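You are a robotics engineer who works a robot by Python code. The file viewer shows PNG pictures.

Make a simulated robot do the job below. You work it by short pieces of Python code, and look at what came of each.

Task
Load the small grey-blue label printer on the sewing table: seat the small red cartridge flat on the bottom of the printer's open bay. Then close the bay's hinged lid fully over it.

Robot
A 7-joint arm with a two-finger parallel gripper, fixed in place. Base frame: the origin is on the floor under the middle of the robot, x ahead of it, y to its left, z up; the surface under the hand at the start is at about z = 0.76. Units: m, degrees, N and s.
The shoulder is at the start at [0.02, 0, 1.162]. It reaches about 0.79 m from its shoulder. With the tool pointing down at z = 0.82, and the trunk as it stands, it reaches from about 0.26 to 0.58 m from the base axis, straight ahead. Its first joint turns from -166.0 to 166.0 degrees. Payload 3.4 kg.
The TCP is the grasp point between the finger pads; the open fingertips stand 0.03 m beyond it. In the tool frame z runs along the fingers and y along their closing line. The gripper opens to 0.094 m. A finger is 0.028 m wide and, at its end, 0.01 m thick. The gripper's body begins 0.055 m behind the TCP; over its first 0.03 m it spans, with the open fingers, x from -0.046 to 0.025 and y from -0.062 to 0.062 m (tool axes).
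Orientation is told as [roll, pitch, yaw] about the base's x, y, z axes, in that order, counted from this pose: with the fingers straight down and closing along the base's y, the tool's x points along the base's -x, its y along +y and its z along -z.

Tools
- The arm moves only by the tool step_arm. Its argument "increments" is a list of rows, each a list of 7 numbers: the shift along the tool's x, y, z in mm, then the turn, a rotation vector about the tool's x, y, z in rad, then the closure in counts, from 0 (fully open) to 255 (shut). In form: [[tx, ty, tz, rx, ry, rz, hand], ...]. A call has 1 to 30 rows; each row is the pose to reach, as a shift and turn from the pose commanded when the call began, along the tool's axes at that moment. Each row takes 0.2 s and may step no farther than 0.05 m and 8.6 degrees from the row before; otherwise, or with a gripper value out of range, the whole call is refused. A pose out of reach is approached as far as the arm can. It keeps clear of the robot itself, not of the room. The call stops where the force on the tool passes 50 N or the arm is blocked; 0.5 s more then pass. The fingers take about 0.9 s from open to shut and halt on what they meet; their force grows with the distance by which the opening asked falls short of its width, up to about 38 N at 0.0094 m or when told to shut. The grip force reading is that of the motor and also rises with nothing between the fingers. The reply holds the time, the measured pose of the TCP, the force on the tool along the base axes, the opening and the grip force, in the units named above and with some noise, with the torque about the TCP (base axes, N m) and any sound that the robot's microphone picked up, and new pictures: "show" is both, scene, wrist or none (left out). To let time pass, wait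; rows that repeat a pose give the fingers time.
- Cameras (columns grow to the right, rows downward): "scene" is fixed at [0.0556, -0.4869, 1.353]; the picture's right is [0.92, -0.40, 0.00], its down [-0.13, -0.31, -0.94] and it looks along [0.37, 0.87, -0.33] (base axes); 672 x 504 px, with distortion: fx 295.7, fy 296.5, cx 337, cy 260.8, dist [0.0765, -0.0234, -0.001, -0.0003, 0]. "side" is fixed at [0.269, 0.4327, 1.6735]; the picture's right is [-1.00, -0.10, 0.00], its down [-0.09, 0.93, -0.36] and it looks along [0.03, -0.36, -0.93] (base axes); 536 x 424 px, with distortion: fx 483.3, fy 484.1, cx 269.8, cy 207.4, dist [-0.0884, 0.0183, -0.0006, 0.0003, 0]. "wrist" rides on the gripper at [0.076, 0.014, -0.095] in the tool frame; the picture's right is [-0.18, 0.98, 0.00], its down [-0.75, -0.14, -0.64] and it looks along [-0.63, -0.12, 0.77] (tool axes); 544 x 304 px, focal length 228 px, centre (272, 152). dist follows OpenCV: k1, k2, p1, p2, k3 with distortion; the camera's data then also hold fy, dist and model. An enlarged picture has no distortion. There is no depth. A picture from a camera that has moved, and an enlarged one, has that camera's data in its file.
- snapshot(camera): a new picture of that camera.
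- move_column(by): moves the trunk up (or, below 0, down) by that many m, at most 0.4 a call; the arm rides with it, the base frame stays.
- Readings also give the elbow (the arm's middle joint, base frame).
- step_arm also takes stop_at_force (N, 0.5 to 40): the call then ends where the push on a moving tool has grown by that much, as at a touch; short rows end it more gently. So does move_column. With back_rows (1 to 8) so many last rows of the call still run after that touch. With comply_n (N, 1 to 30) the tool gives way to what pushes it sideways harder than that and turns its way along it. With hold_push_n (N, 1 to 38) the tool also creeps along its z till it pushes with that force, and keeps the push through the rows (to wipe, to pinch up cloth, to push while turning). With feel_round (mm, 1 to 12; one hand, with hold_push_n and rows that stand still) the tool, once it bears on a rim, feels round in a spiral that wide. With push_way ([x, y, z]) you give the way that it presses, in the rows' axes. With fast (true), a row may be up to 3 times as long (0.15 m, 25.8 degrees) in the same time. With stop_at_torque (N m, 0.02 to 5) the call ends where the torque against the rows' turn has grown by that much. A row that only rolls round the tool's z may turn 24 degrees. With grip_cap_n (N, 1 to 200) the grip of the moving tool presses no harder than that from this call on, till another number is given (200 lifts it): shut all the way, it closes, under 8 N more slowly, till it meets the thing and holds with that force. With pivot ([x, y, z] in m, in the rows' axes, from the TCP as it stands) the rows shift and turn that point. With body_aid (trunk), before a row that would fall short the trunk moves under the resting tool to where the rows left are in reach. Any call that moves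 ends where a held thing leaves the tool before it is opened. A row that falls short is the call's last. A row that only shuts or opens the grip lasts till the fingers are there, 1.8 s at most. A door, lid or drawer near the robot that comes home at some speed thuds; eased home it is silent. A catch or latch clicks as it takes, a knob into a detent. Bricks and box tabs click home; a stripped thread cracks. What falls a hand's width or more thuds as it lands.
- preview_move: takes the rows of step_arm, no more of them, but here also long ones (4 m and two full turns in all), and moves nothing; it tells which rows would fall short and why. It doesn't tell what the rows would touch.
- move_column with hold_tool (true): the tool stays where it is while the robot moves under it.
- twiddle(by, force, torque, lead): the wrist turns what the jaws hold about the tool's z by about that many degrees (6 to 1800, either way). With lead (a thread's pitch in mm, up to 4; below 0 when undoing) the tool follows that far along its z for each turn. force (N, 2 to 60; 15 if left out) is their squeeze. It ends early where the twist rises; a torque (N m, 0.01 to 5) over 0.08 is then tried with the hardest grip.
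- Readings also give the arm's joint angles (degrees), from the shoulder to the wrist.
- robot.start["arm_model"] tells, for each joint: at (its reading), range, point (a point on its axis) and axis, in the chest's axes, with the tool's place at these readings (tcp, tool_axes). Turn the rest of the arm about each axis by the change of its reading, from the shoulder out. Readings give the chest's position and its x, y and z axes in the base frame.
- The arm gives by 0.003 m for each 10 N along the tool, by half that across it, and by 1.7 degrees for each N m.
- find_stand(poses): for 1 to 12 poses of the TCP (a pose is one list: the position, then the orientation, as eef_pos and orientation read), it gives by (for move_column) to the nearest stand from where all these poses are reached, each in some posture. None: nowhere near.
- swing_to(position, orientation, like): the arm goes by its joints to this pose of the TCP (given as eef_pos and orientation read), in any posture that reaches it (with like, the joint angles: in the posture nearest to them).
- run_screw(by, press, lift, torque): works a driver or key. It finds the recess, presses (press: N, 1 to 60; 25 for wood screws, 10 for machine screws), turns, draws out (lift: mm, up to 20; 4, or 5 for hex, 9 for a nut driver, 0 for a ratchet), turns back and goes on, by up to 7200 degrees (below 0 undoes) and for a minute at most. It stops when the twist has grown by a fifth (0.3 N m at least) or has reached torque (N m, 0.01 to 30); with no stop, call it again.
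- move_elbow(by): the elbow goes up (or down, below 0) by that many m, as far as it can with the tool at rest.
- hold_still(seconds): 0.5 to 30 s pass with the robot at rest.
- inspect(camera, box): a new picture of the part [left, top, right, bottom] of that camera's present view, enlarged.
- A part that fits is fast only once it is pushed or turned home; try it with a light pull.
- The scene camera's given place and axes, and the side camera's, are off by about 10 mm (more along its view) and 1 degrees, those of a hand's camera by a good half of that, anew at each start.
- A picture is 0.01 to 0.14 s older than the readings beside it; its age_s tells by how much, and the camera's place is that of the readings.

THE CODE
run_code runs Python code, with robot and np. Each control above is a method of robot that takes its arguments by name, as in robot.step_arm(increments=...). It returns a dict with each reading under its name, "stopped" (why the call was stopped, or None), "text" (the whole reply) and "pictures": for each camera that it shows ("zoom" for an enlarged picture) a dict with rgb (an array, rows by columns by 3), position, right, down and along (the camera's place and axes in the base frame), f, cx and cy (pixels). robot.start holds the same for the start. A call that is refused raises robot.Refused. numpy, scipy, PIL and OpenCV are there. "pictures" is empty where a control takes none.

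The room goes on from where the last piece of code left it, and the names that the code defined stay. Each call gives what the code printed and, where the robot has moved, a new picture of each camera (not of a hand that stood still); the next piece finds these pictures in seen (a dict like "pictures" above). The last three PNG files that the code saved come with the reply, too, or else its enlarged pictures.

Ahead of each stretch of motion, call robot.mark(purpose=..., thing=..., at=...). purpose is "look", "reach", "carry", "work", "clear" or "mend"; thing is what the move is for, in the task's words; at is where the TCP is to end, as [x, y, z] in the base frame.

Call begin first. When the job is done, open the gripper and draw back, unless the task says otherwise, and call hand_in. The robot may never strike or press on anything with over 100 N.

Request:
begin()

```text
The code runs in /workdir/runs/start0.
t: 0.0
eef_pos: [0.3823, 0.0282, 1.0692]
orientation: [0.0, 0.0, 0.0]
wrist_force: [-0.1, 0.5, -0.3]
moment: [-0.01, -0.01, 0.01]
grip_width: 0.094
grasp_force: 0.1
joint angles: [-3.1, 24.2, 1.8, 113.4, 1.0, 42.4, 4.1]
elbow: [0.1828, 0.0092, 1.4425]
trunk travel left (down, up): [-0.282, 0.103]
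chest position: [0.002, 0.0001, 1.1622]
chest axes: [[1.0, 0.0, -0.0014], [0.0, 1.0, -0.0008], [0.0014, 0.0008, 1.0]]
at 0 s; pictures: scene, wrist, side
```

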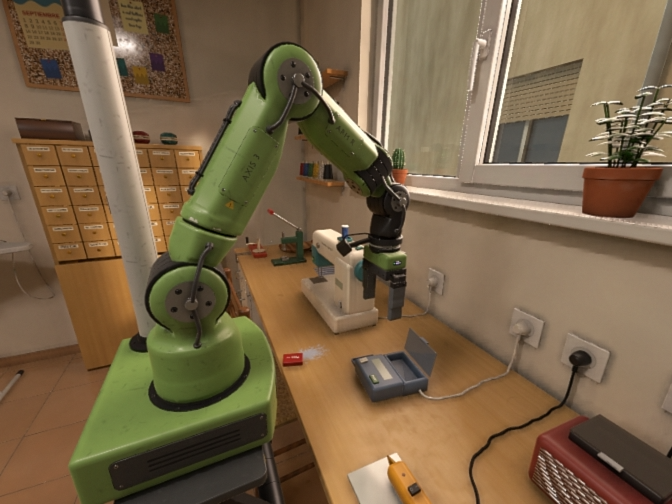

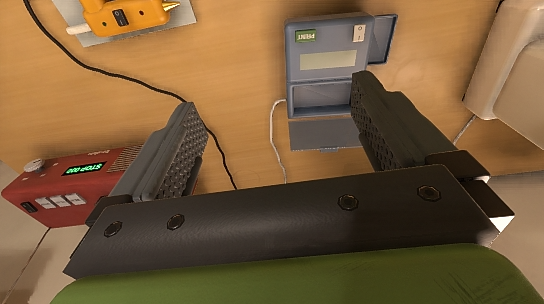

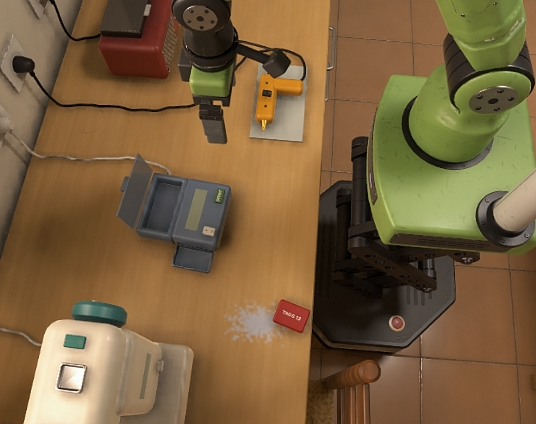

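```python
from PIL import Image
import json
def save(p,name,s=1):
    im=Image.fromarray(p['rgb'])
    if s!=1: im=im.resize((int(im.width*s),int(im.height*s)),Image.LANCZOS)
    im.save(name)
print(robot.start.keys())
for k,p in robot.start['pictures'].items():
    print(k,{a:(b if a!='rgb' else b.shape) for a,b in p.items()})
print(robot.start['arm_model'])
Z={}
for n,(c,b) in dict(sp=('side',[105,140,245,280]),sc=('side',[255,285,325,345]),cp=('scene',[340,320,450,410])).items():
    r=robot.inspect(camera=c,box=b); p=r['pictures']['zoom']; Z[n]=p
    print(n,{a:(b if a!='rgb' else b.shape) for a,b in p.items()})
    save(p,n+'.png')
```

```text
dict_keys(['stopped', 'text', 't', 'eef_pos', 'orientation', 'wrist_force', 'moment', 'grip_width', 'grasp_force', 'joint angles', 'elbow', 'trunk travel left (down, up)', 'chest position', 'chest axes', 'pictures', 'arm_model'])
scene {'position': array([ 0.0556, -0.4869,  1.353 ]), 'right': array([ 0.9181, -0.3965,  0.    ]), 'down': array([-0.1323, -0.3064, -0.9427]), 'along': array([ 0.3737,  0.8654, -0.3337]), 'f': 295.7, 'cx': 337.0, 'cy': 260.8, 'fy': 296.5, 'dist': array([ 0.0765, -0.0234, -0.001 , -0.0003,  0.    ]), 'model': 'radial', 'age_s': 0.031, 'rgb': (504, 672, 3)}
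wrist {'position': array([0.3056, 0.043 , 1.1632]), 'right': array([ 1.855e-01,  9.826e-01, -7.000e-04]), 'down': array([ 0.7543, -0.142 ,  0.641 ]), 'along': array([ 0.6297, -0.1195, -0.7675]), 'f': 228.0, 'cx': 272.0, 'cy': 152.0, 'age_s': 0.03, 'rgb': (304, 544, 3)}
side {'position': array([0.269 , 0.4327, 1.6735]), 'right': array([-0.9955, -0.0953,  0.    ]), 'down': array([-0.0888,  0.9279, -0.362 ]), 'along': array([ 0.0345, -0.3604, -0.9322]), 'f': 483.3, 'cx': 269.8, 'cy': 207.4, 'fy': 484.1, 'dist': array([-0.0884,  0.0183, -0.0006,  0.0003,  0.    ]), 'model': 'radial', 'age_s': 0.022, 'rgb': (424, 536, 3)}
{'at': [-3.1, 24.22, 1.77, 113.4, 0.98, 42.37, 4.05], 'range': [[-164.0, 164.0], [-84.0, 118.0], [-147.0, 147.0], [2.0, 147.0], [-84.0, 84.0], [-115.0, 115.0], [-172.0, 172.0]], 'point': [[0.0186, -0.0008, -0.1535], [0.0184, -0.0009, 0.0008], [0.0579, 0.0011, 0.0889], [0.1812, 0.0087, 0.2805], [0.3311, 0.0226, 0.1671], [0.3795, 0.0261, 0.1141], [0.3796, 0.0261, 0.0441]], 'axis': [[0.0014, 0.0008, -1.0], [-0.0541, 0.9985, 0.0007], [0.4084, 0.0214, 0.9126], [-0.0821, 0.9965, 0.0133], [-0.7358, -0.0516, -0.6752], [-0.0706, 0.9975, 0.0007], [0.0017, 0.0008, -1.0]], 'slides': [False, False, False, False, False, False, False], 'tcp': [0.3798, 0.0262, -0.0909], 'tool_axes': [[-1.0, 0.0001, -0.0017], [0.0001, 1.0, 0.0008], [0.0017, 0.0008, -1.0]]}
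sp {'position': array([0.269 , 0.4327, 1.6735]), 'right': array([-0.9955, -0.0953,  0.    ]), 'down': array([-0.0888,  0.9279, -0.362 ]), 'along': array([ 0.0345, -0.3604, -0.9322]), 'f': 1438.2, 'cx': 553.3, 'cy': 202.5, 'age_s': 0.022, 'rgb': (421, 536, 3)}
sc {'position': array([0.269 , 0.4327, 1.6735]), 'right': array([-0.9955, -0.0953,  0.    ]), 'down': array([-0.0888,  0.9279, -0.362 ]), 'along': array([ 0.0345, -0.3604, -0.9322]), 'f': 3342.2, 'cx': 127.3, 'cy': -537.3, 'age_s': 0.022, 'rgb': (421, 536, 3)}
cp {'position': array([ 0.0556, -0.4869,  1.353 ]), 'right': array([ 0.9181, -0.3965,  0.    ]), 'down': array([-0.1323, -0.3064, -0.9427]), 'along': array([ 0.3737,  0.8654, -0.3337]), 'f': 1697.8, 'cx': 7.0, 'cy': -335.4, 'age_s': 0.031, 'rgb': (506, 672, 3)}
at 0 s; pictures: sp.png, sc.png, cp.png
```

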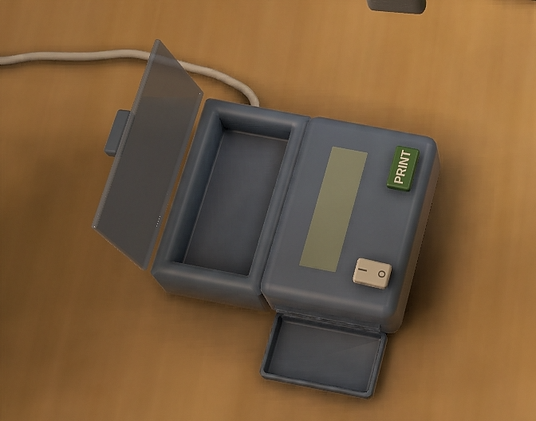

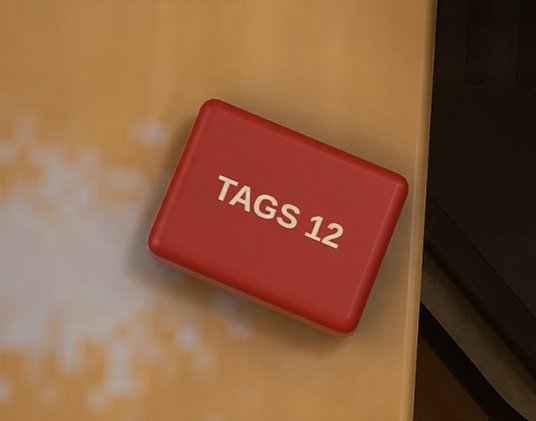

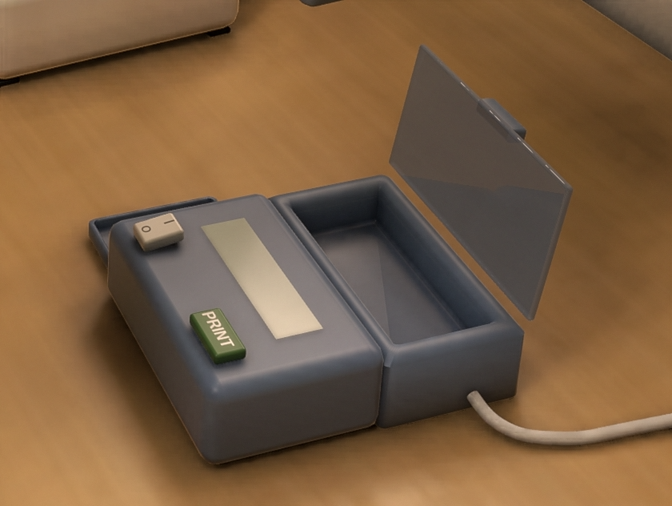

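```python
for n,(c,b) in dict(wp=('wrist',[265,0,415,160]),cc=('scene',[268,340,318,380]),sb=('side',[110,150,200,250])).items():
    r=robot.inspect(camera=c,box=b); p=r['pictures']['zoom']; Z[n]=p
    print(n,{a:(b if a!='rgb' else b.shape) for a,b in p.items()})
    save(p,n+'.png',2)
```

```text
wp {'position': array([0.3056, 0.043 , 1.1632]), 'right': array([ 1.855e-01,  9.826e-01, -7.000e-04]), 'down': array([ 0.7543, -0.142 ,  0.641 ]), 'along': array([ 0.6297, -0.1195, -0.7675]), 'f': 433.3, 'cx': 142.8, 'cy': 288.8, 'age_s': 0.03, 'rgb': (304, 544, 3)}
cc {'position': array([ 0.0556, -0.4869,  1.353 ]), 'right': array([ 0.9181, -0.3965,  0.    ]), 'down': array([-0.1323, -0.3064, -0.9427]), 'along': array([ 0.3737,  0.8654, -0.3337]), 'f': 3799.5, 'cx': 896.1, 'cy': -1006.2, 'age_s': 0.031, 'rgb': (506, 672, 3)}
sb {'position': array([0.269 , 0.4327, 1.6735]), 'right': array([-0.9955, -0.0953,  0.    ]), 'down': array([-0.0888,  0.9279, -0.362 ]), 'along': array([ 0.0345, -0.3604, -0.9322]), 'f': 2017.9, 'cx': 751.2, 'cy': 241.5, 'age_s': 0.022, 'rgb': (421, 536, 3)}
at 0 s; pictures: wp.png, cc.png, sb.png
```

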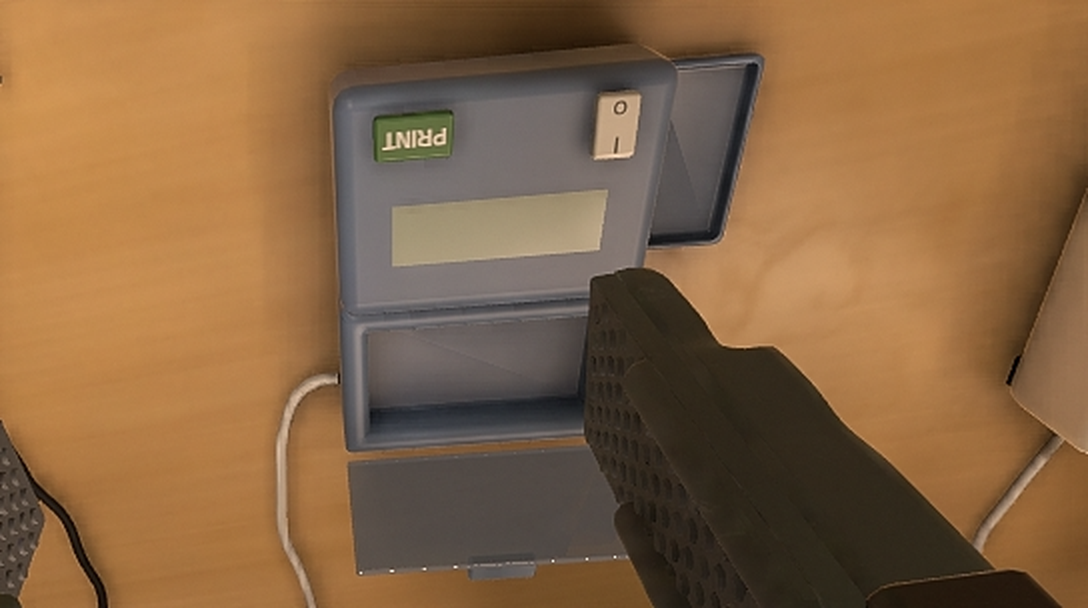

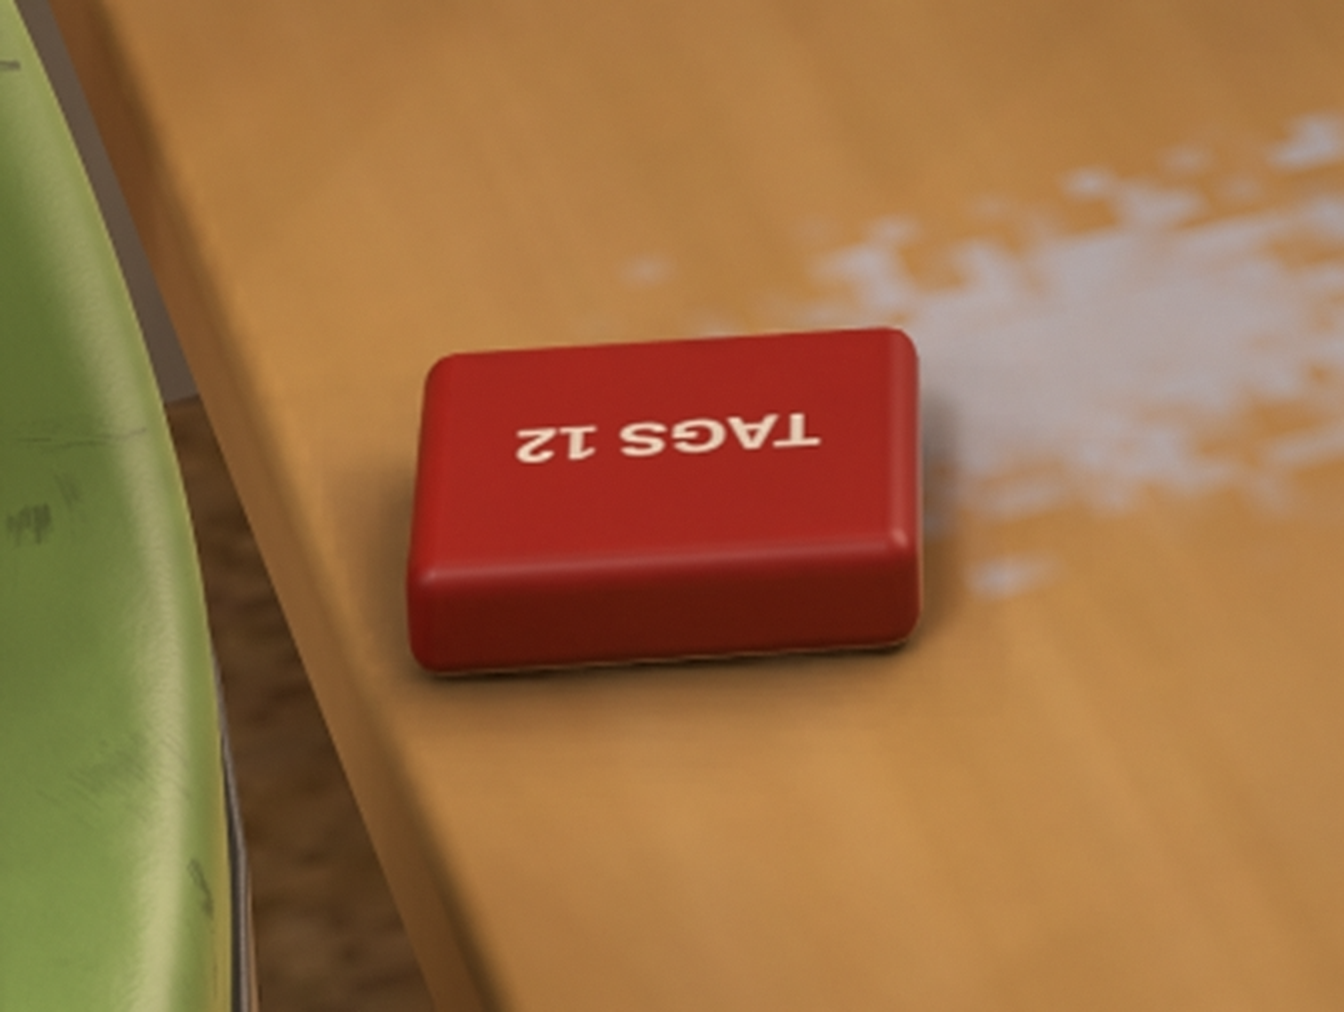

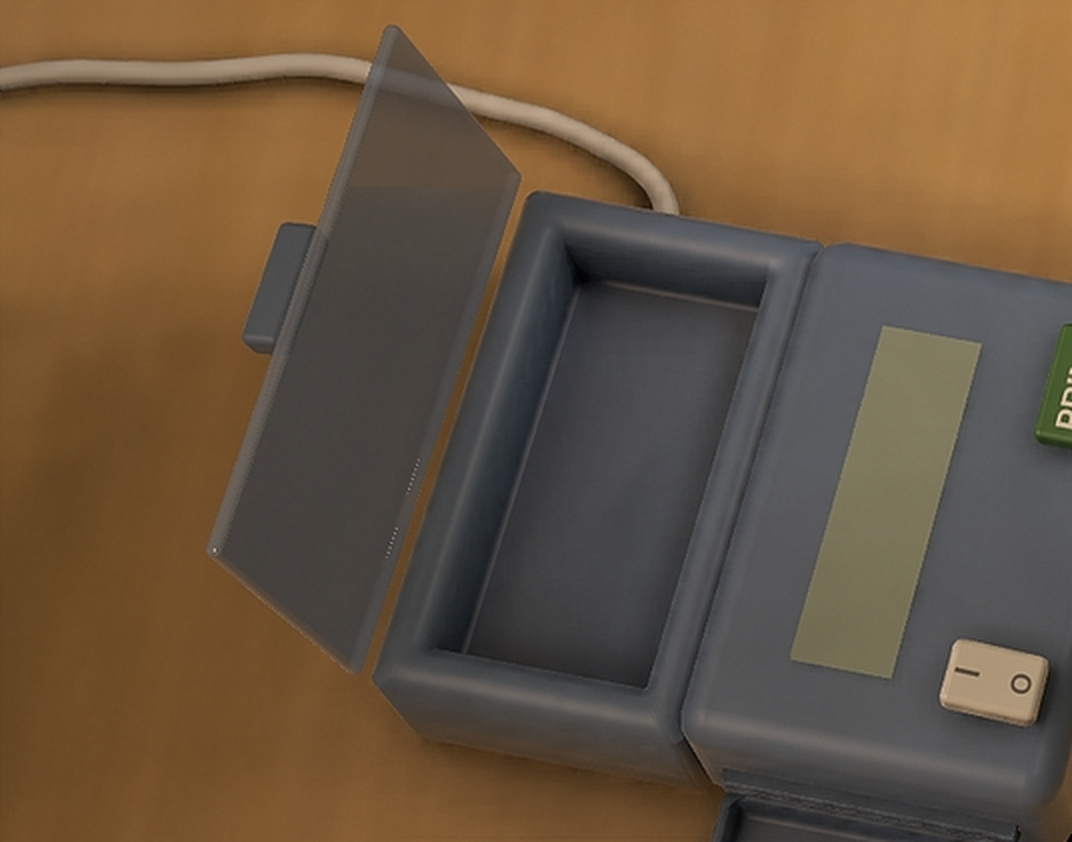

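```python
np.set_printoptions(precision=4,suppress=True,linewidth=150)
def ray(p,u,v,s=1):
    u=(u+0.5)/s-0.5 if s!=1 else u; v=(v+0.5)/s-0.5 if s!=1 else v
    d=p['along']+p['right']*(u-p['cx'])/p['f']+p['down']*(v-p['cy'])/p['f']
    return np.array(p['position']),d/np.linalg.norm(d)
def tri(rs):
    A=np.zeros((3,3));b=np.zeros(3)
    for o,d in rs:
        M=np.eye(3)-np.outer(d,d);A+=M;b+=M@o
    x=np.linalg.solve(A,b)
    return x,[round(float(np.linalg.norm(np.cross(x-o,d)))*1000,1) for o,d in rs]
def onz(r,z):
    o,d=r;return o+d*(z-o[2])/d[2]
def proj(p,X):
    v=np.array(X)-p['position'];z=v@p['along']
    return np.array([p['cx']+p['f']*(v@p['right'])/z,p['cy']+p['f']*(v@p['down'])/z])
S=dict(sb=2,wp=2,cc=2,cp=1,sp=1,sc=1)
obs={
'A':dict(sb=(884,326),cp=(323,328),wp=(392,267)),
'B':dict(sb=(982,344),cp=(275,339),wp=(392,207)),
'C':dict(sb=(891,678),cp=(201,226),wp=(608,189)),
'D':dict(sb=(790,659),cp=(244,218),wp=(600,250)),
'Lt-':dict(sb=(392,26),cp=(572,187),wp=(358,574)),
'Lt+':dict(sb=(211,552),cp=(422,45)),
'Lb-':dict(sb=(520,176),cp=(531,320),wp=(348,463)),
'Lb+':dict(sb=(358,673),cp=(390,162)),
'O':dict(sb=(1021,684),cp=(146,229),wp=(620,107)),
'T':dict(sc=(232,180),cc=(794,443)),
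'2':dict(sc=(337,248),cc=(519,433)),
}
for k,o in obs.items():
    rs={n:ray(Z[n],*uv,S[n]) for n,uv in o.items()}
    print(k,*tri(rs.values()))
    if len(rs)==3:
        for a,b in [('sb','cp'),('sb','wp'),('cp','wp')]: print('    ',a,b,*tri([rs[a],rs[b]]))
for uv in [(207,95),(413,180),(351,337),(143,250)]:
    print(onz(ray(Z['sc'],*uv),0.778))
```

```text
A [0.4546 0.0614 0.7804] [0.4, 2.8, 2.8]
     sb cp [0.4557 0.0607 0.7809] [1.4, 1.4]
     sb wp [0.4529 0.0623 0.7817] [1.4, 1.4]
     cp wp [0.4552 0.062  0.7795] [2.8, 2.8]
B [0.4296 0.0641 0.7806] [0.7, 2.6, 3.3]
     sb cp [0.4311 0.0633 0.7809] [0.9, 0.9]
     sb wp [0.428  0.065  0.7821] [2.0, 2.0]
     cp wp [0.4297 0.0646 0.7798] [2.9, 2.9]
C [0.4384 0.1515 0.782 ] [1.6, 3.0, 4.3]
     sb cp [0.4398 0.1495 0.7816] [0.7, 0.7]
     sb wp [0.4357 0.1525 0.7881] [2.2, 2.2]
     cp wp [0.4405 0.1552 0.7768] [3.2, 3.2]
D [0.4631 0.1491 0.7814] [1.7, 2.9, 4.1]
     sb cp [0.4642 0.1469 0.781 ] [0.8, 0.8]
     sb wp [0.46   0.1503 0.7884] [1.8, 1.8]
     cp wp [0.4664 0.1538 0.7748] [2.7, 2.7]
Lt- [0.5652 0.0269 0.8517] [2.3, 2.9, 1.1]
     sb cp [0.5652 0.0262 0.852 ] [2.6, 2.6]
     sb wp [0.5623 0.0284 0.8543] [0.5, 0.5]
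     cp wp [0.5682 0.0276 0.8501] [1.5, 1.5]
Lt+ [0.5779 0.1571 0.8514] [0.8, 0.8]
Lb- [0.5519 0.0283 0.7778] [1.9, 2.9, 1.2]
     sb cp [0.5521 0.0278 0.7782] [2.3, 2.3]
     sb wp [0.5496 0.0294 0.7795] [0.2, 0.2]
     cp wp [0.5539 0.0288 0.7766] [1.9, 1.9]
Lb+ [0.5648 0.1591 0.7788] [1.0, 1.0]
O [0.4064 0.1524 0.7895] [1.8, 3.0, 4.6]
     sb cp [0.4081 0.1505 0.7888] [0.4, 0.4]
     sb wp [0.404  0.1534 0.7957] [2.6, 2.6]
     cp wp [0.4075 0.1556 0.7851] [3.5, 3.5]
T [0.2541 0.2831 0.7525] [0.6, 0.6]
2 [0.2238 0.2986 0.7523] [1.1, 1.1]
[0.2636 0.2652 0.778 ]
[0.2072 0.2825 0.778 ]
[0.2207 0.3245 0.778 ]
[0.2768 0.3075 0.778 ]
at 0 s; pictures: none, as the robot has not moved
```

```python
for n,(c,b) in dict(sg=('side',[170,60,260,150]),cg=('scene',[345,240,425,325]),wf=('wrist',[0,0,544,304])).items():
    r=robot.inspect(camera=c,box=b); p=r['pictures']['zoom']; Z[n]=p
    from PIL import ImageDraw
    im=Image.fromarray(p['rgb']).resize((p['rgb'].shape[1]*2,p['rgb'].shape[0]*2),Image.LANCZOS); d=ImageDraw.Draw(im)
    t=np.array(robot.start['eef_pos'])
    for sx in(-1,1):
        for y in(-0.057,-0.047,0.047,0.057):
            u=proj(p,t+[sx*0.014,y,-0.03])*2+0.5
            d.ellipse([u[0]-3,u[1]-3,u[0]+3,u[1]+3],outline='red')
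            print(n,sx,y,u)
    im.save(n+'.png')
```

```text
sg -1 -0.057 [725.4086 158.227 ]
sg -1 -0.047 [718.2865 206.9464]
sg -1 0.047 [647.8714 688.6324]
sg -1 0.057 [639.9904 742.5433]
sg 1 -0.057 [563.1167 145.2508]
sg 1 -0.047 [555.2325 193.8466]
sg 1 0.047 [477.2871 674.2778]
sg 1 0.057 [468.564  728.0447]
cg -1 -0.057 [704.9911 900.5856]
cg -1 -0.047 [674.2896 874.2854]
cg -1 0.047 [422.3814 658.4899]
cg -1 0.057 [398.9481 638.4159]
cg 1 -0.057 [839.5652 868.8791]
cg 1 -0.047 [807.54   843.4415]
cg 1 0.047 [544.2136 634.281 ]
cg 1 0.057 [519.6675 614.784 ]
wf -1 -0.057 [357.1968 234.4797]
wf -1 -0.047 [387.1666 229.3318]
wf -1 0.047 [695.6492 176.3438]
wf -1 0.057 [731.6133 170.1663]
wf 1 -0.057 [392.4497 302.0242]
wf 1 -0.047 [419.3739 297.9503]
wf 1 0.047 [693.6514 256.4491]
wf 1 0.057 [725.2927 251.6615]
at 0 s; pictures: sg.png, cg.png, wf.png
```

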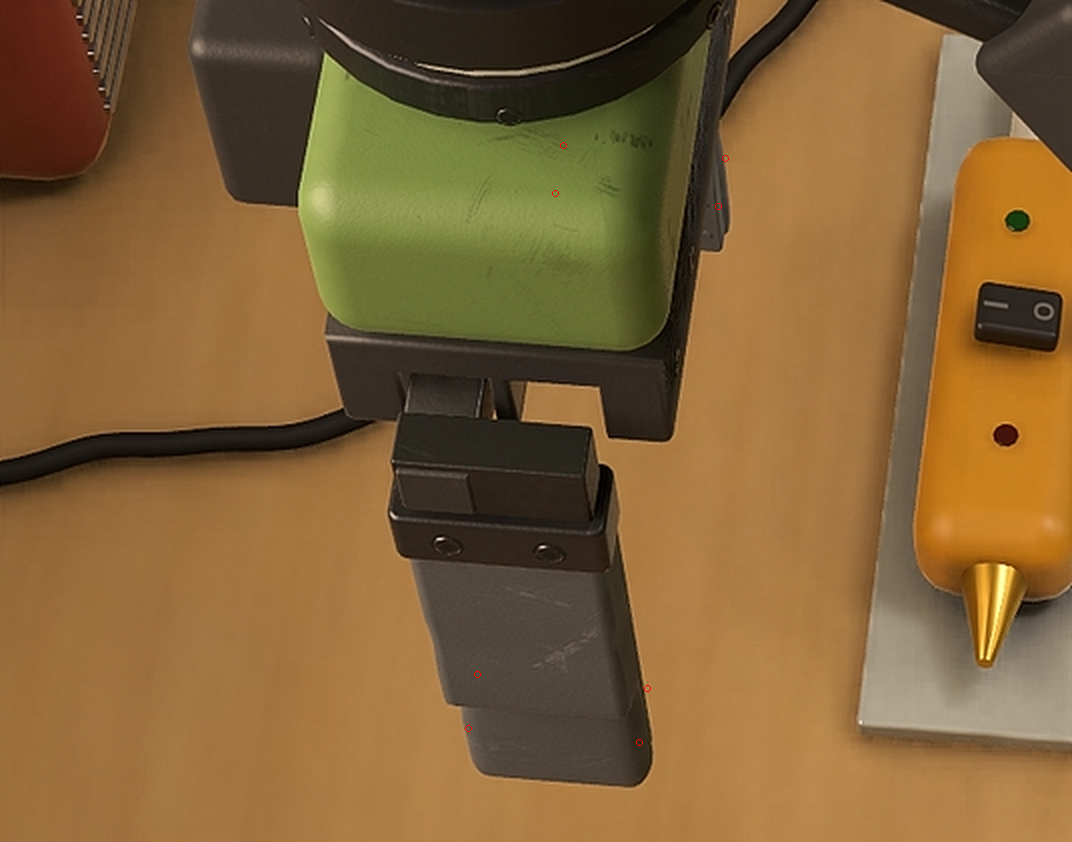

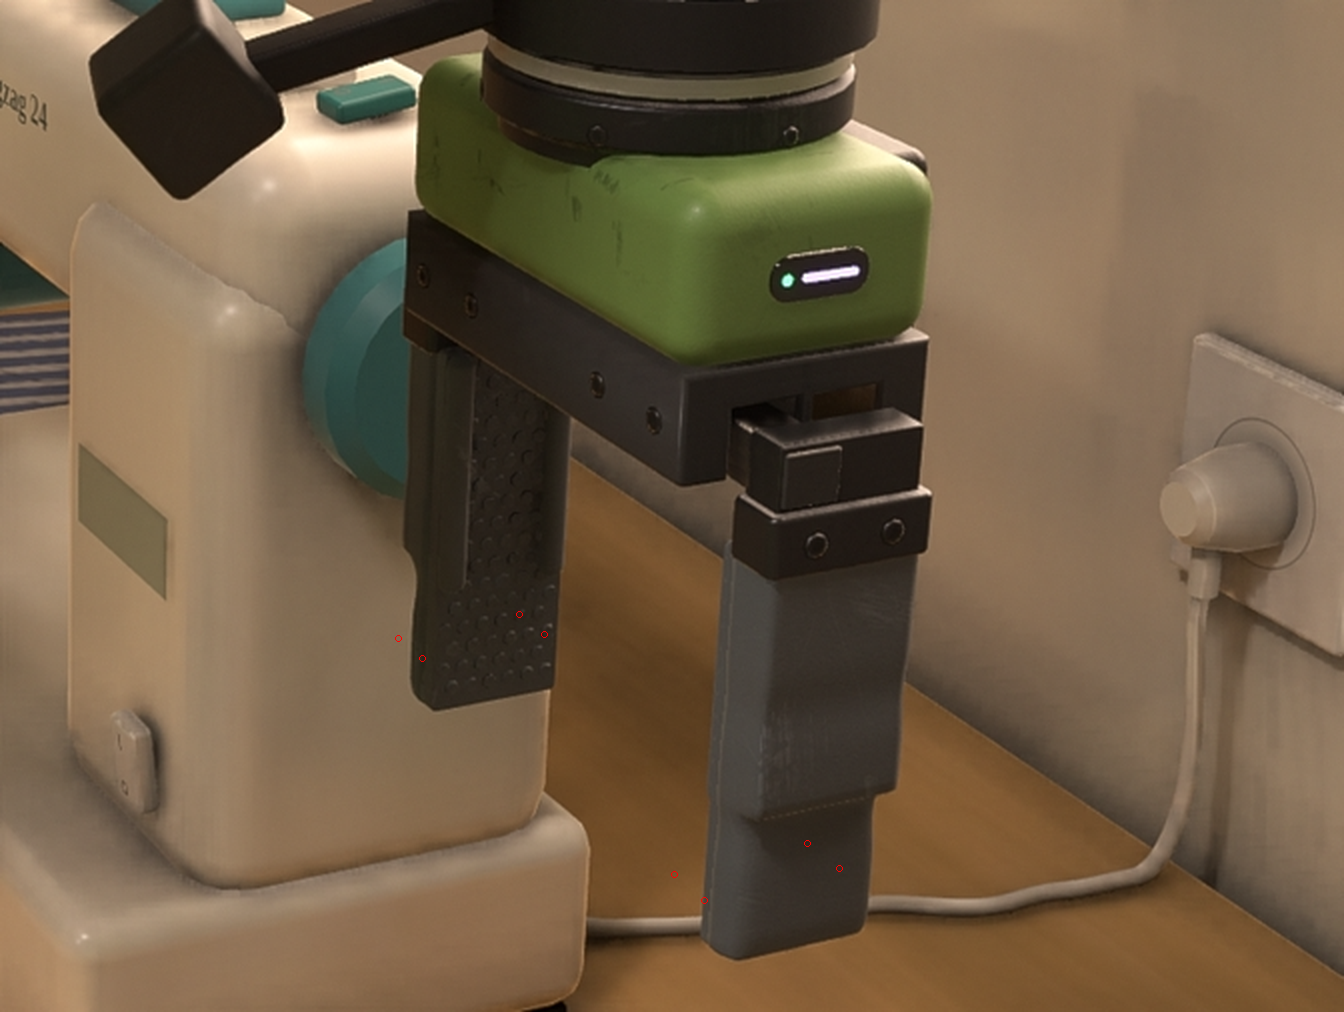

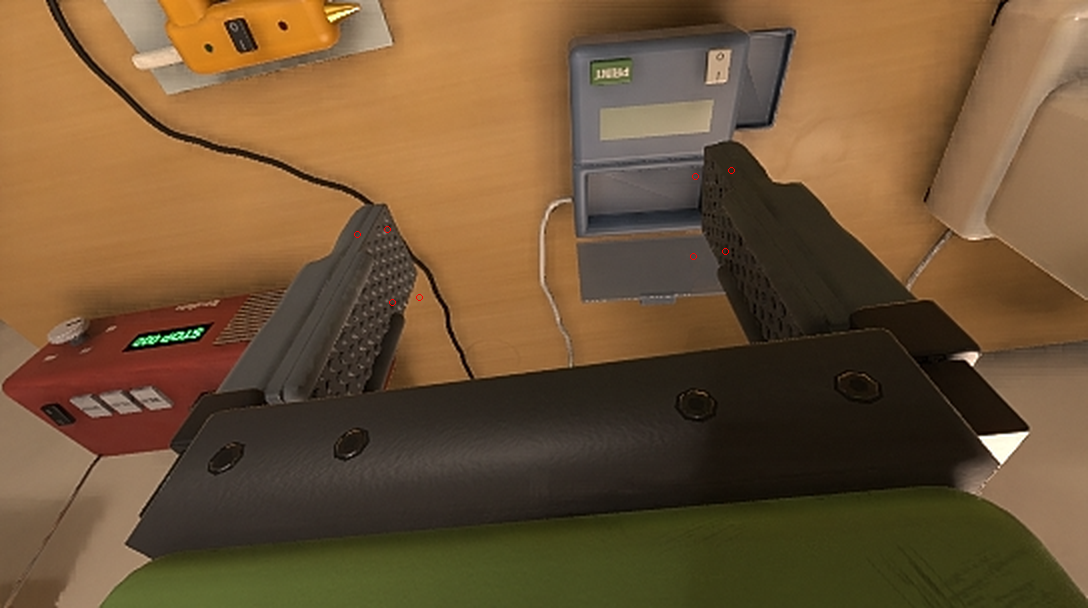

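```python
from scipy.optimize import least_squares
from scipy.spatial.transform import Rotation as Rot
R0=np.diag([-1.,1,-1])
def Rtool(o): return Rot.from_euler('xyz',o,degrees=True).as_matrix()@R0
S.update(sg=2,cg=2,wf=2)
CAM=dict(sb='side',sp='side',sc='side',sg='side',cp='scene',cc='scene',cg='scene',wp='wrist',wf='wrist')
def corr(p,d):
    Rm=np.array([p['right'],p['down'],p['along']]).T
    Rn=Rm@Rot.from_rotvec(d[3:]).as_matrix()
    q=dict(p);q['position']=p['position']+Rm@d[:3];q['right'],q['down'],q['along']=Rn.T
    return q
t=np.array(robot.start['eef_pos'])
F=lambda sx,y:t+[sx*0.0135,y,-0.03]
known=[('cg',(437,710),F(-1,.047)),('cg',(553,688),F(1,.047)),('cg',(735,961),F(-1,-.057)),('cg',(866,932),F(1,-.057)),('cg',(703,937),F(-1,-.047)),
('sg',(645,787),F(-1,.057)),('sg',(476,775),F(1,.057)),('sg',(722,251),F(-1,-.047)),
('wf',(385,204),F(-1,-.047)),('wf',(417,272),F(1,-.047)),('wf',(705,147),F(-1,.047)),('wf',(702,230),F(1,.047))]
obs.update(gl=dict(sg=(1017,220),wf=(208,48)),rl=dict(sg=(1005,435),wf=(282,27)),nz=dict(sg=(985,665),wf=(359,8)),m1=dict(sg=(858,724),wf=(393,43)),m2=dict(sg=(943,33),wf=(168,94)))
cams=['side','scene','wrist']
def px(n,uv): return (np.array(uv)+0.5)/S[n]-0.5
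def BA(verbose=True):
    global D,P,ZC
    keys=list(obs)
    X0=np.concatenate([np.zeros(18)]+[tri([ray(Z[n],*uv,S[n]) for n,uv in obs[k].items()])[0] for k in keys])
    def res(x):
        d={c:x[6*i:6*i+6] for i,c in enumerate(cams)}
        zc={n:corr(Z[n],d[CAM[n]]) for n in CAM}
        r=[]
        for c in cams:
            s=0.55 if c=='wrist' else 1
            r+=list(d[c]/(s*np.array([.006,.006,.01,.01,.01,.01])))
        for n,uv,X in known:
            dist=np.linalg.norm(X-Z[n]['position'])
            r+=list((proj(zc[n],X)-px(n,uv))/Z[n]['f']*dist/0.0008)
        for i,k in enumerate(keys):
            X=x[18+3*i:21+3*i]
            for n,uv in obs[k].items():
                dist=np.linalg.norm(X-Z[n]['position'])
                r+=list((proj(zc[n],X)-px(n,uv))/Z[n]['f']*dist/(0.0012 if k[0]=='L' else 0.0006))
        return np.array(r)
    s=least_squares(res,X0,x_scale=0.01)
    D={c:s.x[6*i:6*i+6] for i,c in enumerate(cams)}
    P={k:s.x[18+3*i:21+3*i] for i,k in enumerate(keys)}
    ZC={n:corr(Z[n],D[CAM[n]]) for n in CAM}
    sd=np.sqrt(np.diag(np.linalg.inv(s.jac.T@s.jac)))
    if verbose:
        print('cost',2*s.cost,len(s.fun)-len(s.x),np.abs(s.fun).max());print(D)
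        for i,k in enumerate(keys): print(k,P[k],sd[18+3*i:21+3*i])
BA()
```

```text
cost 25.691046219861786 54 2.2261120972086044
{'side': array([-0.0019, -0.001 ,  0.0012,  0.0087,  0.001 ,  0.0014]), 'scene': array([-0.0064, -0.0019,  0.0173,  0.0087,  0.0078, -0.0034]), 'wrist': array([-0.0013,  0.0073,  0.0046, -0.0009,  0.0038, -0.0012])}
A [0.4522 0.0602 0.8034] [0.0012 0.001  0.0021]
B [0.4282 0.0628 0.8034] [0.0012 0.001  0.0021]
C [0.4372 0.1471 0.8035] [0.0013 0.0012 0.0022]
D [0.461  0.1448 0.8031] [0.0014 0.0012 0.0022]
Lt- [0.5587 0.0271 0.8717] [0.0018 0.0011 0.0021]
Lt+ [0.5719 0.155  0.8712] [0.002  0.0015 0.0023]
Lb- [0.5459 0.0285 0.801 ] [0.0019 0.0012 0.0026]
Lb+ [0.559  0.1565 0.8013] [0.0021 0.0016 0.0027]
O [0.4063 0.148  0.8104] [0.0012 0.0012 0.0021]
T [0.2573 0.2774 0.7747] [0.0015 0.0019 0.0028]
2 [0.2279 0.2926 0.7744] [0.0016 0.002  0.0029]
gl [ 0.3389 -0.2231  0.7746] [0.0022 0.0172 0.0248]
rl [ 0.3359 -0.1562  0.783 ] [0.0014 0.0048 0.0085]
nz [ 0.3356 -0.1004  0.7721] [0.0012 0.0024 0.0053]
m1 [ 0.3633 -0.0889  0.76  ] [0.0013 0.0021 0.0049]
m2 [ 0.3653 -0.295   0.751 ] [0.0052 0.0343 0.0427]
at 0 s; pictures: none, as the robot has not moved
```

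```python
def T(**o): return tri([ray(ZC[n],*uv,S[n]) for n,uv in o.items()])
ev=(P['C']-P['B'])+(P['D']-P['A'])+(P['Lt+']-P['Lt-'])+(P['Lb+']-P['Lb-']);ev[2]=0;ev/=np.linalg.norm(ev)
eu=np.array([ev[1],-ev[0],0]);print('yaw',np.degrees(np.arctan2(eu[1],eu[0])))
O=(P['A']+P['B']+P['C']+P['D'])/4;O[2]=0
L=lambda X:np.array([(X-O)@eu,(X-O)@ev,X[2]])
W=lambda u,v,z:O+eu*u+ev*v+np.array([0,0,z])
for k in P: print(k,L(P[k]))
for nm,o in dict(
 in_back_minus=dict(sb=(566,242),cp=(497,322),wp=(369,428)),
 in_front_minus=dict(sb=(768,277),cp=(394,345),wp=(368,332)),
 in_front_plus=dict(sb=(648,688),cp=(303,222)),
 in_back_plus=dict(sb=(436,650),cp=(379,198)),
 out_back_minus=dict(sb=(530,192),cp=(522,328),wp=(347,450)),
 tab_minus=dict(sb=(283,225),cp=(526,131),wp=(471,579)),
 ).items():
    x,e=T(**o);print(nm,L(x),e)
print('floor')
for z in(0.765,0.77,0.775,0.78,0.785):
    print(z,L(onz(ray(ZC['sb'],581,281,2),z)),L(onz(ray(ZC['sb'],464,652,2),z)),L(onz(ray(ZC['cp'],376,222),z)),L(onz(ray(ZC['wp'],372,409,2),z)))
print('printer bottom')
for z in (0.755,0.76,0.765):
    print(L(onz(ray(ZC['cp'],517,396),z)),L(onz(ray(ZC['cp'],380,428),z)))
print('cart')
cs=[onz(ray(ZC['sc'],*uv),0.773) for uv in [(207,95),(413,180),(351,337),(143,250)]]
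for i in range(4):
    d=cs[(i+1)%4]-cs[i];print(cs[i],np.linalg.norm(d),np.degrees(np.arctan2(d[1],d[0])))
print(np.mean(cs,0))
cs2=[onz(ray(ZC['cc'],*uv,2),0.773) for uv in [(922,540),(406,582),(428,356),(915,325)]]
for i in range(4):
    d=cs2[(i+1)%4]-cs2[i];print(cs2[i],np.linalg.norm(d),np.degrees(np.arctan2(d[1],d[0])))
for z in (0.755,0.758,0.76,0.762):
    print(onz(ray(ZC['cc'],920,645,2),z),onz(ray(ZC['cc'],412,677,2),z))
```

```text
yaw -5.929187360612576
A [ 0.012  -0.0425  0.8034]
B [-0.0121 -0.0424  0.8034]
C [-0.0119  0.0424  0.8035]
D [0.012  0.0426 0.8031]
Lt- [ 0.1214 -0.0644  0.8717]
Lt+ [0.1213 0.0641 0.8712]
Lb- [ 0.1085 -0.0644  0.801 ]
Lb+ [0.1083 0.0643 0.8013]
O [-0.0427  0.0401  0.8104]
T [-0.2043  0.1534  0.7747]
2 [-0.2351  0.1655  0.7744]
gl [-0.0714 -0.336   0.7746]
rl [-0.0813 -0.2698  0.783 ]
nz [-0.0874 -0.2143  0.7721]
m1 [-0.061 -0.2    0.76 ]
m2 [-0.0377 -0.4048  0.751 ]
in_back_minus [ 0.0961 -0.0533  0.793 ] [1.1, 2.7, 1.6]
in_front_minus [ 0.0443 -0.0528  0.7941] [0.3, 0.3, 0.1]
in_front_plus [0.0484 0.0499 0.7862] [1.7, 1.7]
in_back_plus [0.0962 0.0522 0.7896] [0.2, 0.2]
out_back_minus [ 0.1055 -0.0634  0.7956] [0.9, 0.8, 1.5]
tab_minus [ 0.1319 -0.014   0.867 ] [0.2, 0.3, 0.4]
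floor
0.765 [ 0.0979 -0.0548  0.765 ] [0.0981 0.0442 0.765 ] [0.1024 0.0632 0.765 ] [ 0.0996 -0.0496  0.765 ]
0.77 [ 0.0962 -0.0528  0.77  ] [0.0965 0.0456 0.77  ] [0.0988 0.0574 0.77  ] [ 0.0968 -0.0499  0.77  ]
0.775 [ 0.0945 -0.0508  0.775 ] [0.0948 0.0471 0.775 ] [0.0951 0.0517 0.775 ] [ 0.094  -0.0502  0.775 ]
0.78 [ 0.0928 -0.0488  0.78  ] [0.0931 0.0485 0.78  ] [0.0914 0.0459 0.78  ] [ 0.0912 -0.0506  0.78  ]
0.785 [ 0.0912 -0.0468  0.785 ] [0.0914 0.05   0.785 ] [0.0877 0.0402 0.785 ] [ 0.0884 -0.0509  0.785 ]
printer bottom
[ 0.1086 -0.0621  0.755 ] [ 0.0357 -0.0606  0.755 ]
[ 0.105  -0.0667  0.76  ] [ 0.0326 -0.0652  0.76  ]
[ 0.1013 -0.0713  0.765 ] [ 0.0296 -0.0698  0.765 ]
cart
[0.2657 0.2551 0.773 ] 0.05931709485774996 162.86023968501192
[0.209  0.2726 0.773 ] 0.04447565593594422 72.1070629953596
[0.2227 0.3149 0.773 ] 0.058995689974129385 -17.011822148533703
[0.2791 0.2976 0.773 ] 0.04460432296434903 -107.47770019870497
[0.2441 0.2851 0.773 ]
[0.2666 0.2562 0.773 ] 0.059905699878457244 164.03364063394397
[0.209  0.2727 0.773 ] 0.0427649691003236 72.53135066366107
[0.2218 0.3135 0.773 ] 0.059072845515373854 -17.29089213453792
[0.2782 0.296  0.773 ] 0.041385674761648665 -106.34365745640203
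[0.267  0.2604 0.755 ] [0.2102 0.2786 0.755 ]
[0.266  0.2567 0.758 ] [0.2094 0.2748 0.758 ]
[0.2653 0.2542 0.76  ] [0.2089 0.2723 0.76  ]
[0.2645 0.2518 0.762 ] [0.2083 0.2698 0.762 ]
at 0 s; pictures: none, as the robot has not moved
```

```python
cmd_p=np.array(robot.start['eef_pos'],float);cmd_R=Rtool(robot.start['orientation']);cmd_g=0
def cnt(w): return float(np.clip(255*(1-w/0.094),0,255))
def rows_of(poses):
    out=[]
    for p,R,g in poses:
        out.append([*map(float,cmd_R.T@(np.array(p)-cmd_p)*1000),*map(float,Rot.from_matrix(cmd_R.T@R).as_rotvec()),int(round(g))])
    return out
def brief(r):
    print({k:r[k] for k in('t','stopped','eef_pos','orientation','wrist_force','moment','grip_width','grasp_force','joint angles')})
    for l in r['text'].splitlines():
        if 'sound' in l.lower() or 'click' in l.lower() or 'thud' in l.lower(): print(l)
def go(poses,**kw):
    global cmd_p,cmd_R,cmd_g,last
    r=robot.step_arm(increments=rows_of(poses),**kw);last=r
    if r['stopped']: cmd_p=np.array(r['eef_pos']);cmd_R=Rtool(r['orientation'])
    else: cmd_p=np.array(poses[-1][0],float);cmd_R=poses[-1][1]
    cmd_g=poses[-1][2]
    brief(r);return r
def ease(n): 
    s=np.arange(1,n+1)/n;return (1-np.cos(np.pi*s))/2
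def bez(ctrl,R1,g1,n,p0=None,Ra=None,g0=None):
    from math import comb
    p0=cmd_p if p0 is None else p0;Ra=cmd_R if Ra is None else Ra;g0=cmd_g if g0 is None else g0
    C=np.array([p0]+list(ctrl),float);m=len(C)-1
    tt=np.linspace(0,1,400);B=sum(comb(m,i)*np.outer(tt**i*(1-tt)**(m-i),C[i]) for i in range(m+1))
    sl=np.r_[0,np.cumsum(np.linalg.norm(np.diff(B,axis=0),axis=1))];sl=sl/sl[-1] if sl[-1]>0 else tt
    rv=Rot.from_matrix(Ra.T@R1).as_rotvec()
    return [(np.array([np.interp(s,sl,B[:,k]) for k in range(3)]),Ra@Rot.from_rotvec(rv*s).as_matrix(),g0+(g1-g0)*s) for s in ease(n)]
cart=np.array([0.244,0.2848]);cyaw=72.8
path=bez([[0.27,0.27,1.03],[*cart,0.85]],Rtool([0,0,cyaw]),cnt(0.082),15)
print(robot.preview_move(increments=rows_of(path+[([*cart,0.792],Rtool([0,0,cyaw]),30)]))['text'])
print(robot.find_stand(poses=[[*cart,0.792,0,0,cyaw],[*W(0.07,0,0.805),0,0,-5.9],[*W(0.15,0,0.885),0,0,-5.9],[*W(0.15,0,0.92),0,0,-5.9]])['text'])
# black box on gripper
for z in (0.06,0.07,0.08,0.09): print(z,onz(ray(ZC['sg'],228,200,2),t[2]+z)-t)
```

```text
every row is in reach
by: None
0.06 [0.0458 0.0146 0.06  ]
0.07 [0.0429 0.0217 0.07  ]
0.08 [0.04   0.0289 0.08  ]
0.09 [0.0371 0.036  0.09  ]
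at 0 s; pictures: scene, wrist, side
```

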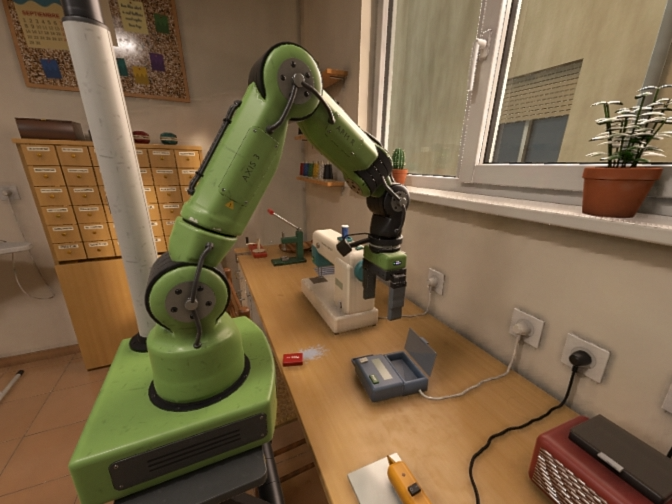

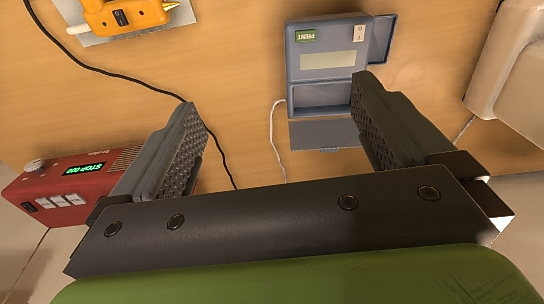

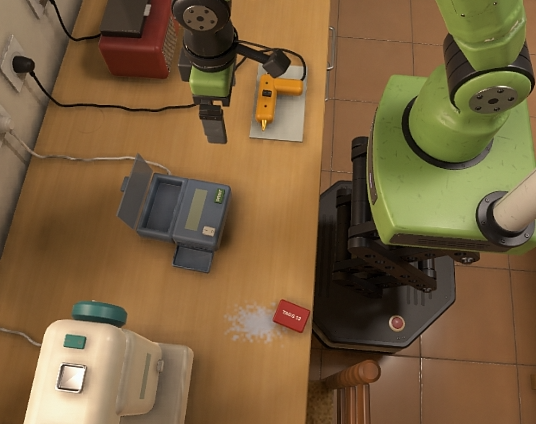

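```python
for nm,p in dict(place=W(0.07,0,0.805),above=W(0.07,0,0.88),behind=W(0.15,0,0.885),behindhi=W(0.15,0,0.92)).items():
    for pit in (0,-8,-20,-30):
        print(nm,p,pit,robot.find_stand(poses=[[*map(float,p),0,pit,-5.9]])['text'])
print(Rtool([0,-8,-5.9]))
```

```text
place [0.5143 0.0965 0.805 ] 0 by: -0.1
place [0.5143 0.0965 0.805 ] -8 by: -0.1
place [0.5143 0.0965 0.805 ] -20 by: 0.0
place [0.5143 0.0965 0.805 ] -30 by: 0.0
above [0.5143 0.0965 0.88  ] 0 by: -0.1
above [0.5143 0.0965 0.88  ] -8 by: -0.1
above [0.5143 0.0965 0.88  ] -20 by: 0.0
above [0.5143 0.0965 0.88  ] -30 by: 0.0
behind [0.5938 0.0882 0.885 ] 0 by: None
behind [0.5938 0.0882 0.885 ] -8 by: -0.1
behind [0.5938 0.0882 0.885 ] -20 by: -0.1
behind [0.5938 0.0882 0.885 ] -30 by: -0.1
behindhi [0.5938 0.0882 0.92  ] 0 by: None
behindhi [0.5938 0.0882 0.92  ] -8 by: None
behindhi [0.5938 0.0882 0.92  ] -20 by: 0.0
behindhi [0.5938 0.0882 0.92  ] -30 by: 0.0
[[-0.985   0.1028  0.1384]
 [ 0.1018  0.9947 -0.0143]
 [-0.1392  0.     -0.9903]]
at 0 s; pictures: scene, wrist, side
```

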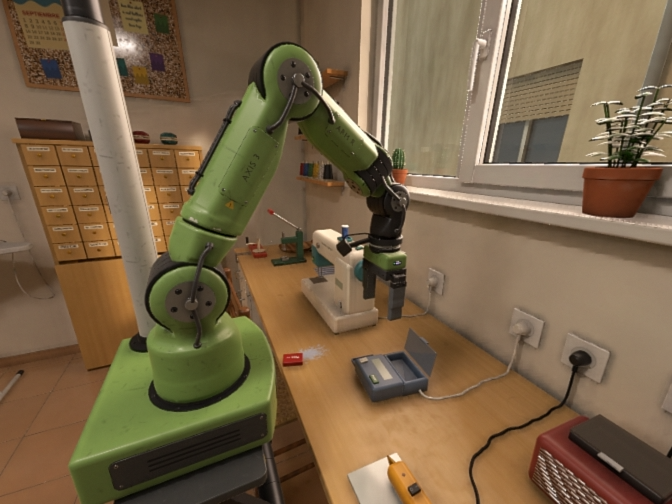

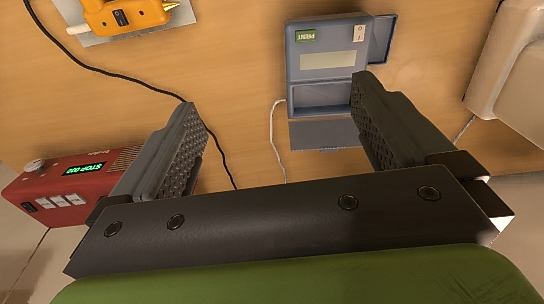

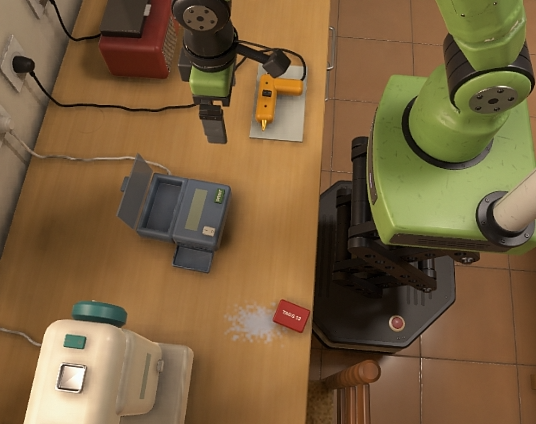

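```python
pyaw=-5.93
for pit,p2 in ((0,-10),(-8,-15),(-10,-20)):
    Rg=Rtool([0,pit,cyaw]);Rp=Rtool([0,pit,pyaw]);Rl=Rtool([0,p2,pyaw])
    seq=[([*cart,0.85],Rg,30),([*cart,0.792],Rg,30),([*cart,0.88],Rg,30),(W(0.066,0,0.87),Rp,30),(W(0.066,0,0.805),Rp,30),(W(0.066,0,0.90),Rp,30),(W(0.145,0,0.92),Rl,30),(W(0.145,0,0.885),Rl,30),(W(0.04,0,0.835),Rl,30)]
    print(pit,p2,robot.preview_move(increments=rows_of(seq))['text'])
```

```text
0 -10 every row is in reach
-8 -15 every row is in reach
-10 -20 every row is in reach
at 0 s; pictures: scene, wrist, side
```

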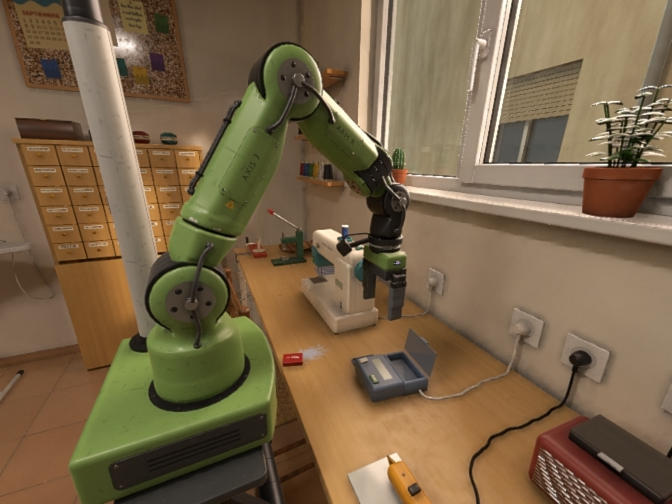

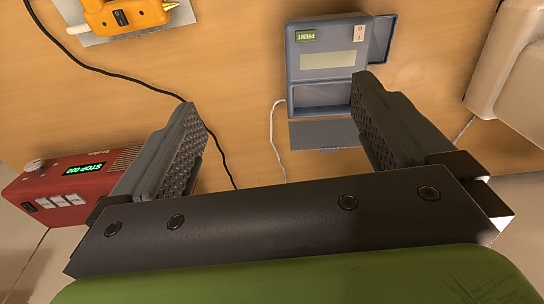

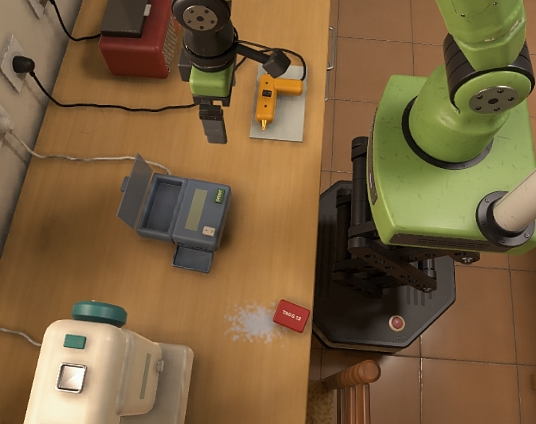

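```python
PIT=-6
Rg=Rtool([0,PIT,cyaw]);Rp=Rtool([0,PIT,pyaw])
tcp=lambda tip,R:np.array(tip,float)-0.03*R[:,2]
g=tcp([*cart,0.7635],Rg);pre=g+[0,0,0.04]
robot.mark(purpose='reach',thing='small red cartridge',at=[float(x) for x in g])
r=go(bez([[0.30,0.19,1.04],pre+[0,0,0.11],pre],Rg,cnt(0.080),15))
def zoom(n,c,b,s=2,pts=()):
    p=robot.inspect(camera=c,box=[int(x) for x in b])['pictures']['zoom'];Z[n]=p;S[n]=s;CAM[n]=c;ZC[n]=corr(p,D[c])
    im=Image.fromarray(p['rgb']).resize((p['rgb'].shape[1]*s,p['rgb'].shape[0]*s),Image.LANCZOS); d=ImageDraw.Draw(im)
    for X in pts:
        u=(proj(ZC[n],X)+0.5)*s-0.5;d.ellipse([u[0]-3,u[1]-3,u[0]+3,u[1]+3],outline='cyan')
    im.save(n+'.png')
def tips(r):
    R=Rtool(r['orientation']);w=r['grip_width']/2
    return [np.array(r['eef_pos'])+R@[sx*0.0135,y,0.03] for sx in(-1,1) for y in(-w-0.01,-w,w,w+0.01)]
zoom('w2','wrist',[150,30,420,180],2,tips(r)+cs)
zoom('c2','scene',[258,315,328,380],2,tips(r)+cs)
zoom('s2','side',[245,270,340,350],2,tips(r)+cs)
```

```text
{'t': 4.4, 'stopped': None, 'eef_pos': [0.2436, 0.2794, 0.8347], 'orientation': [0.1, -5.9, 72.6], 'wrist_force': [0.3, 0.1, 0.0], 'moment': [0.04, 0.0, -0.03], 'grip_width': 0.079, 'grasp_force': 0.1, 'joint angles': [-40.1, 60.6, 14.8, 119.0, 10.2, -4.1, -25.6]}
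at 4 s; pictures: scene, wrist, side, w2.png, c2.png, s2.png
```

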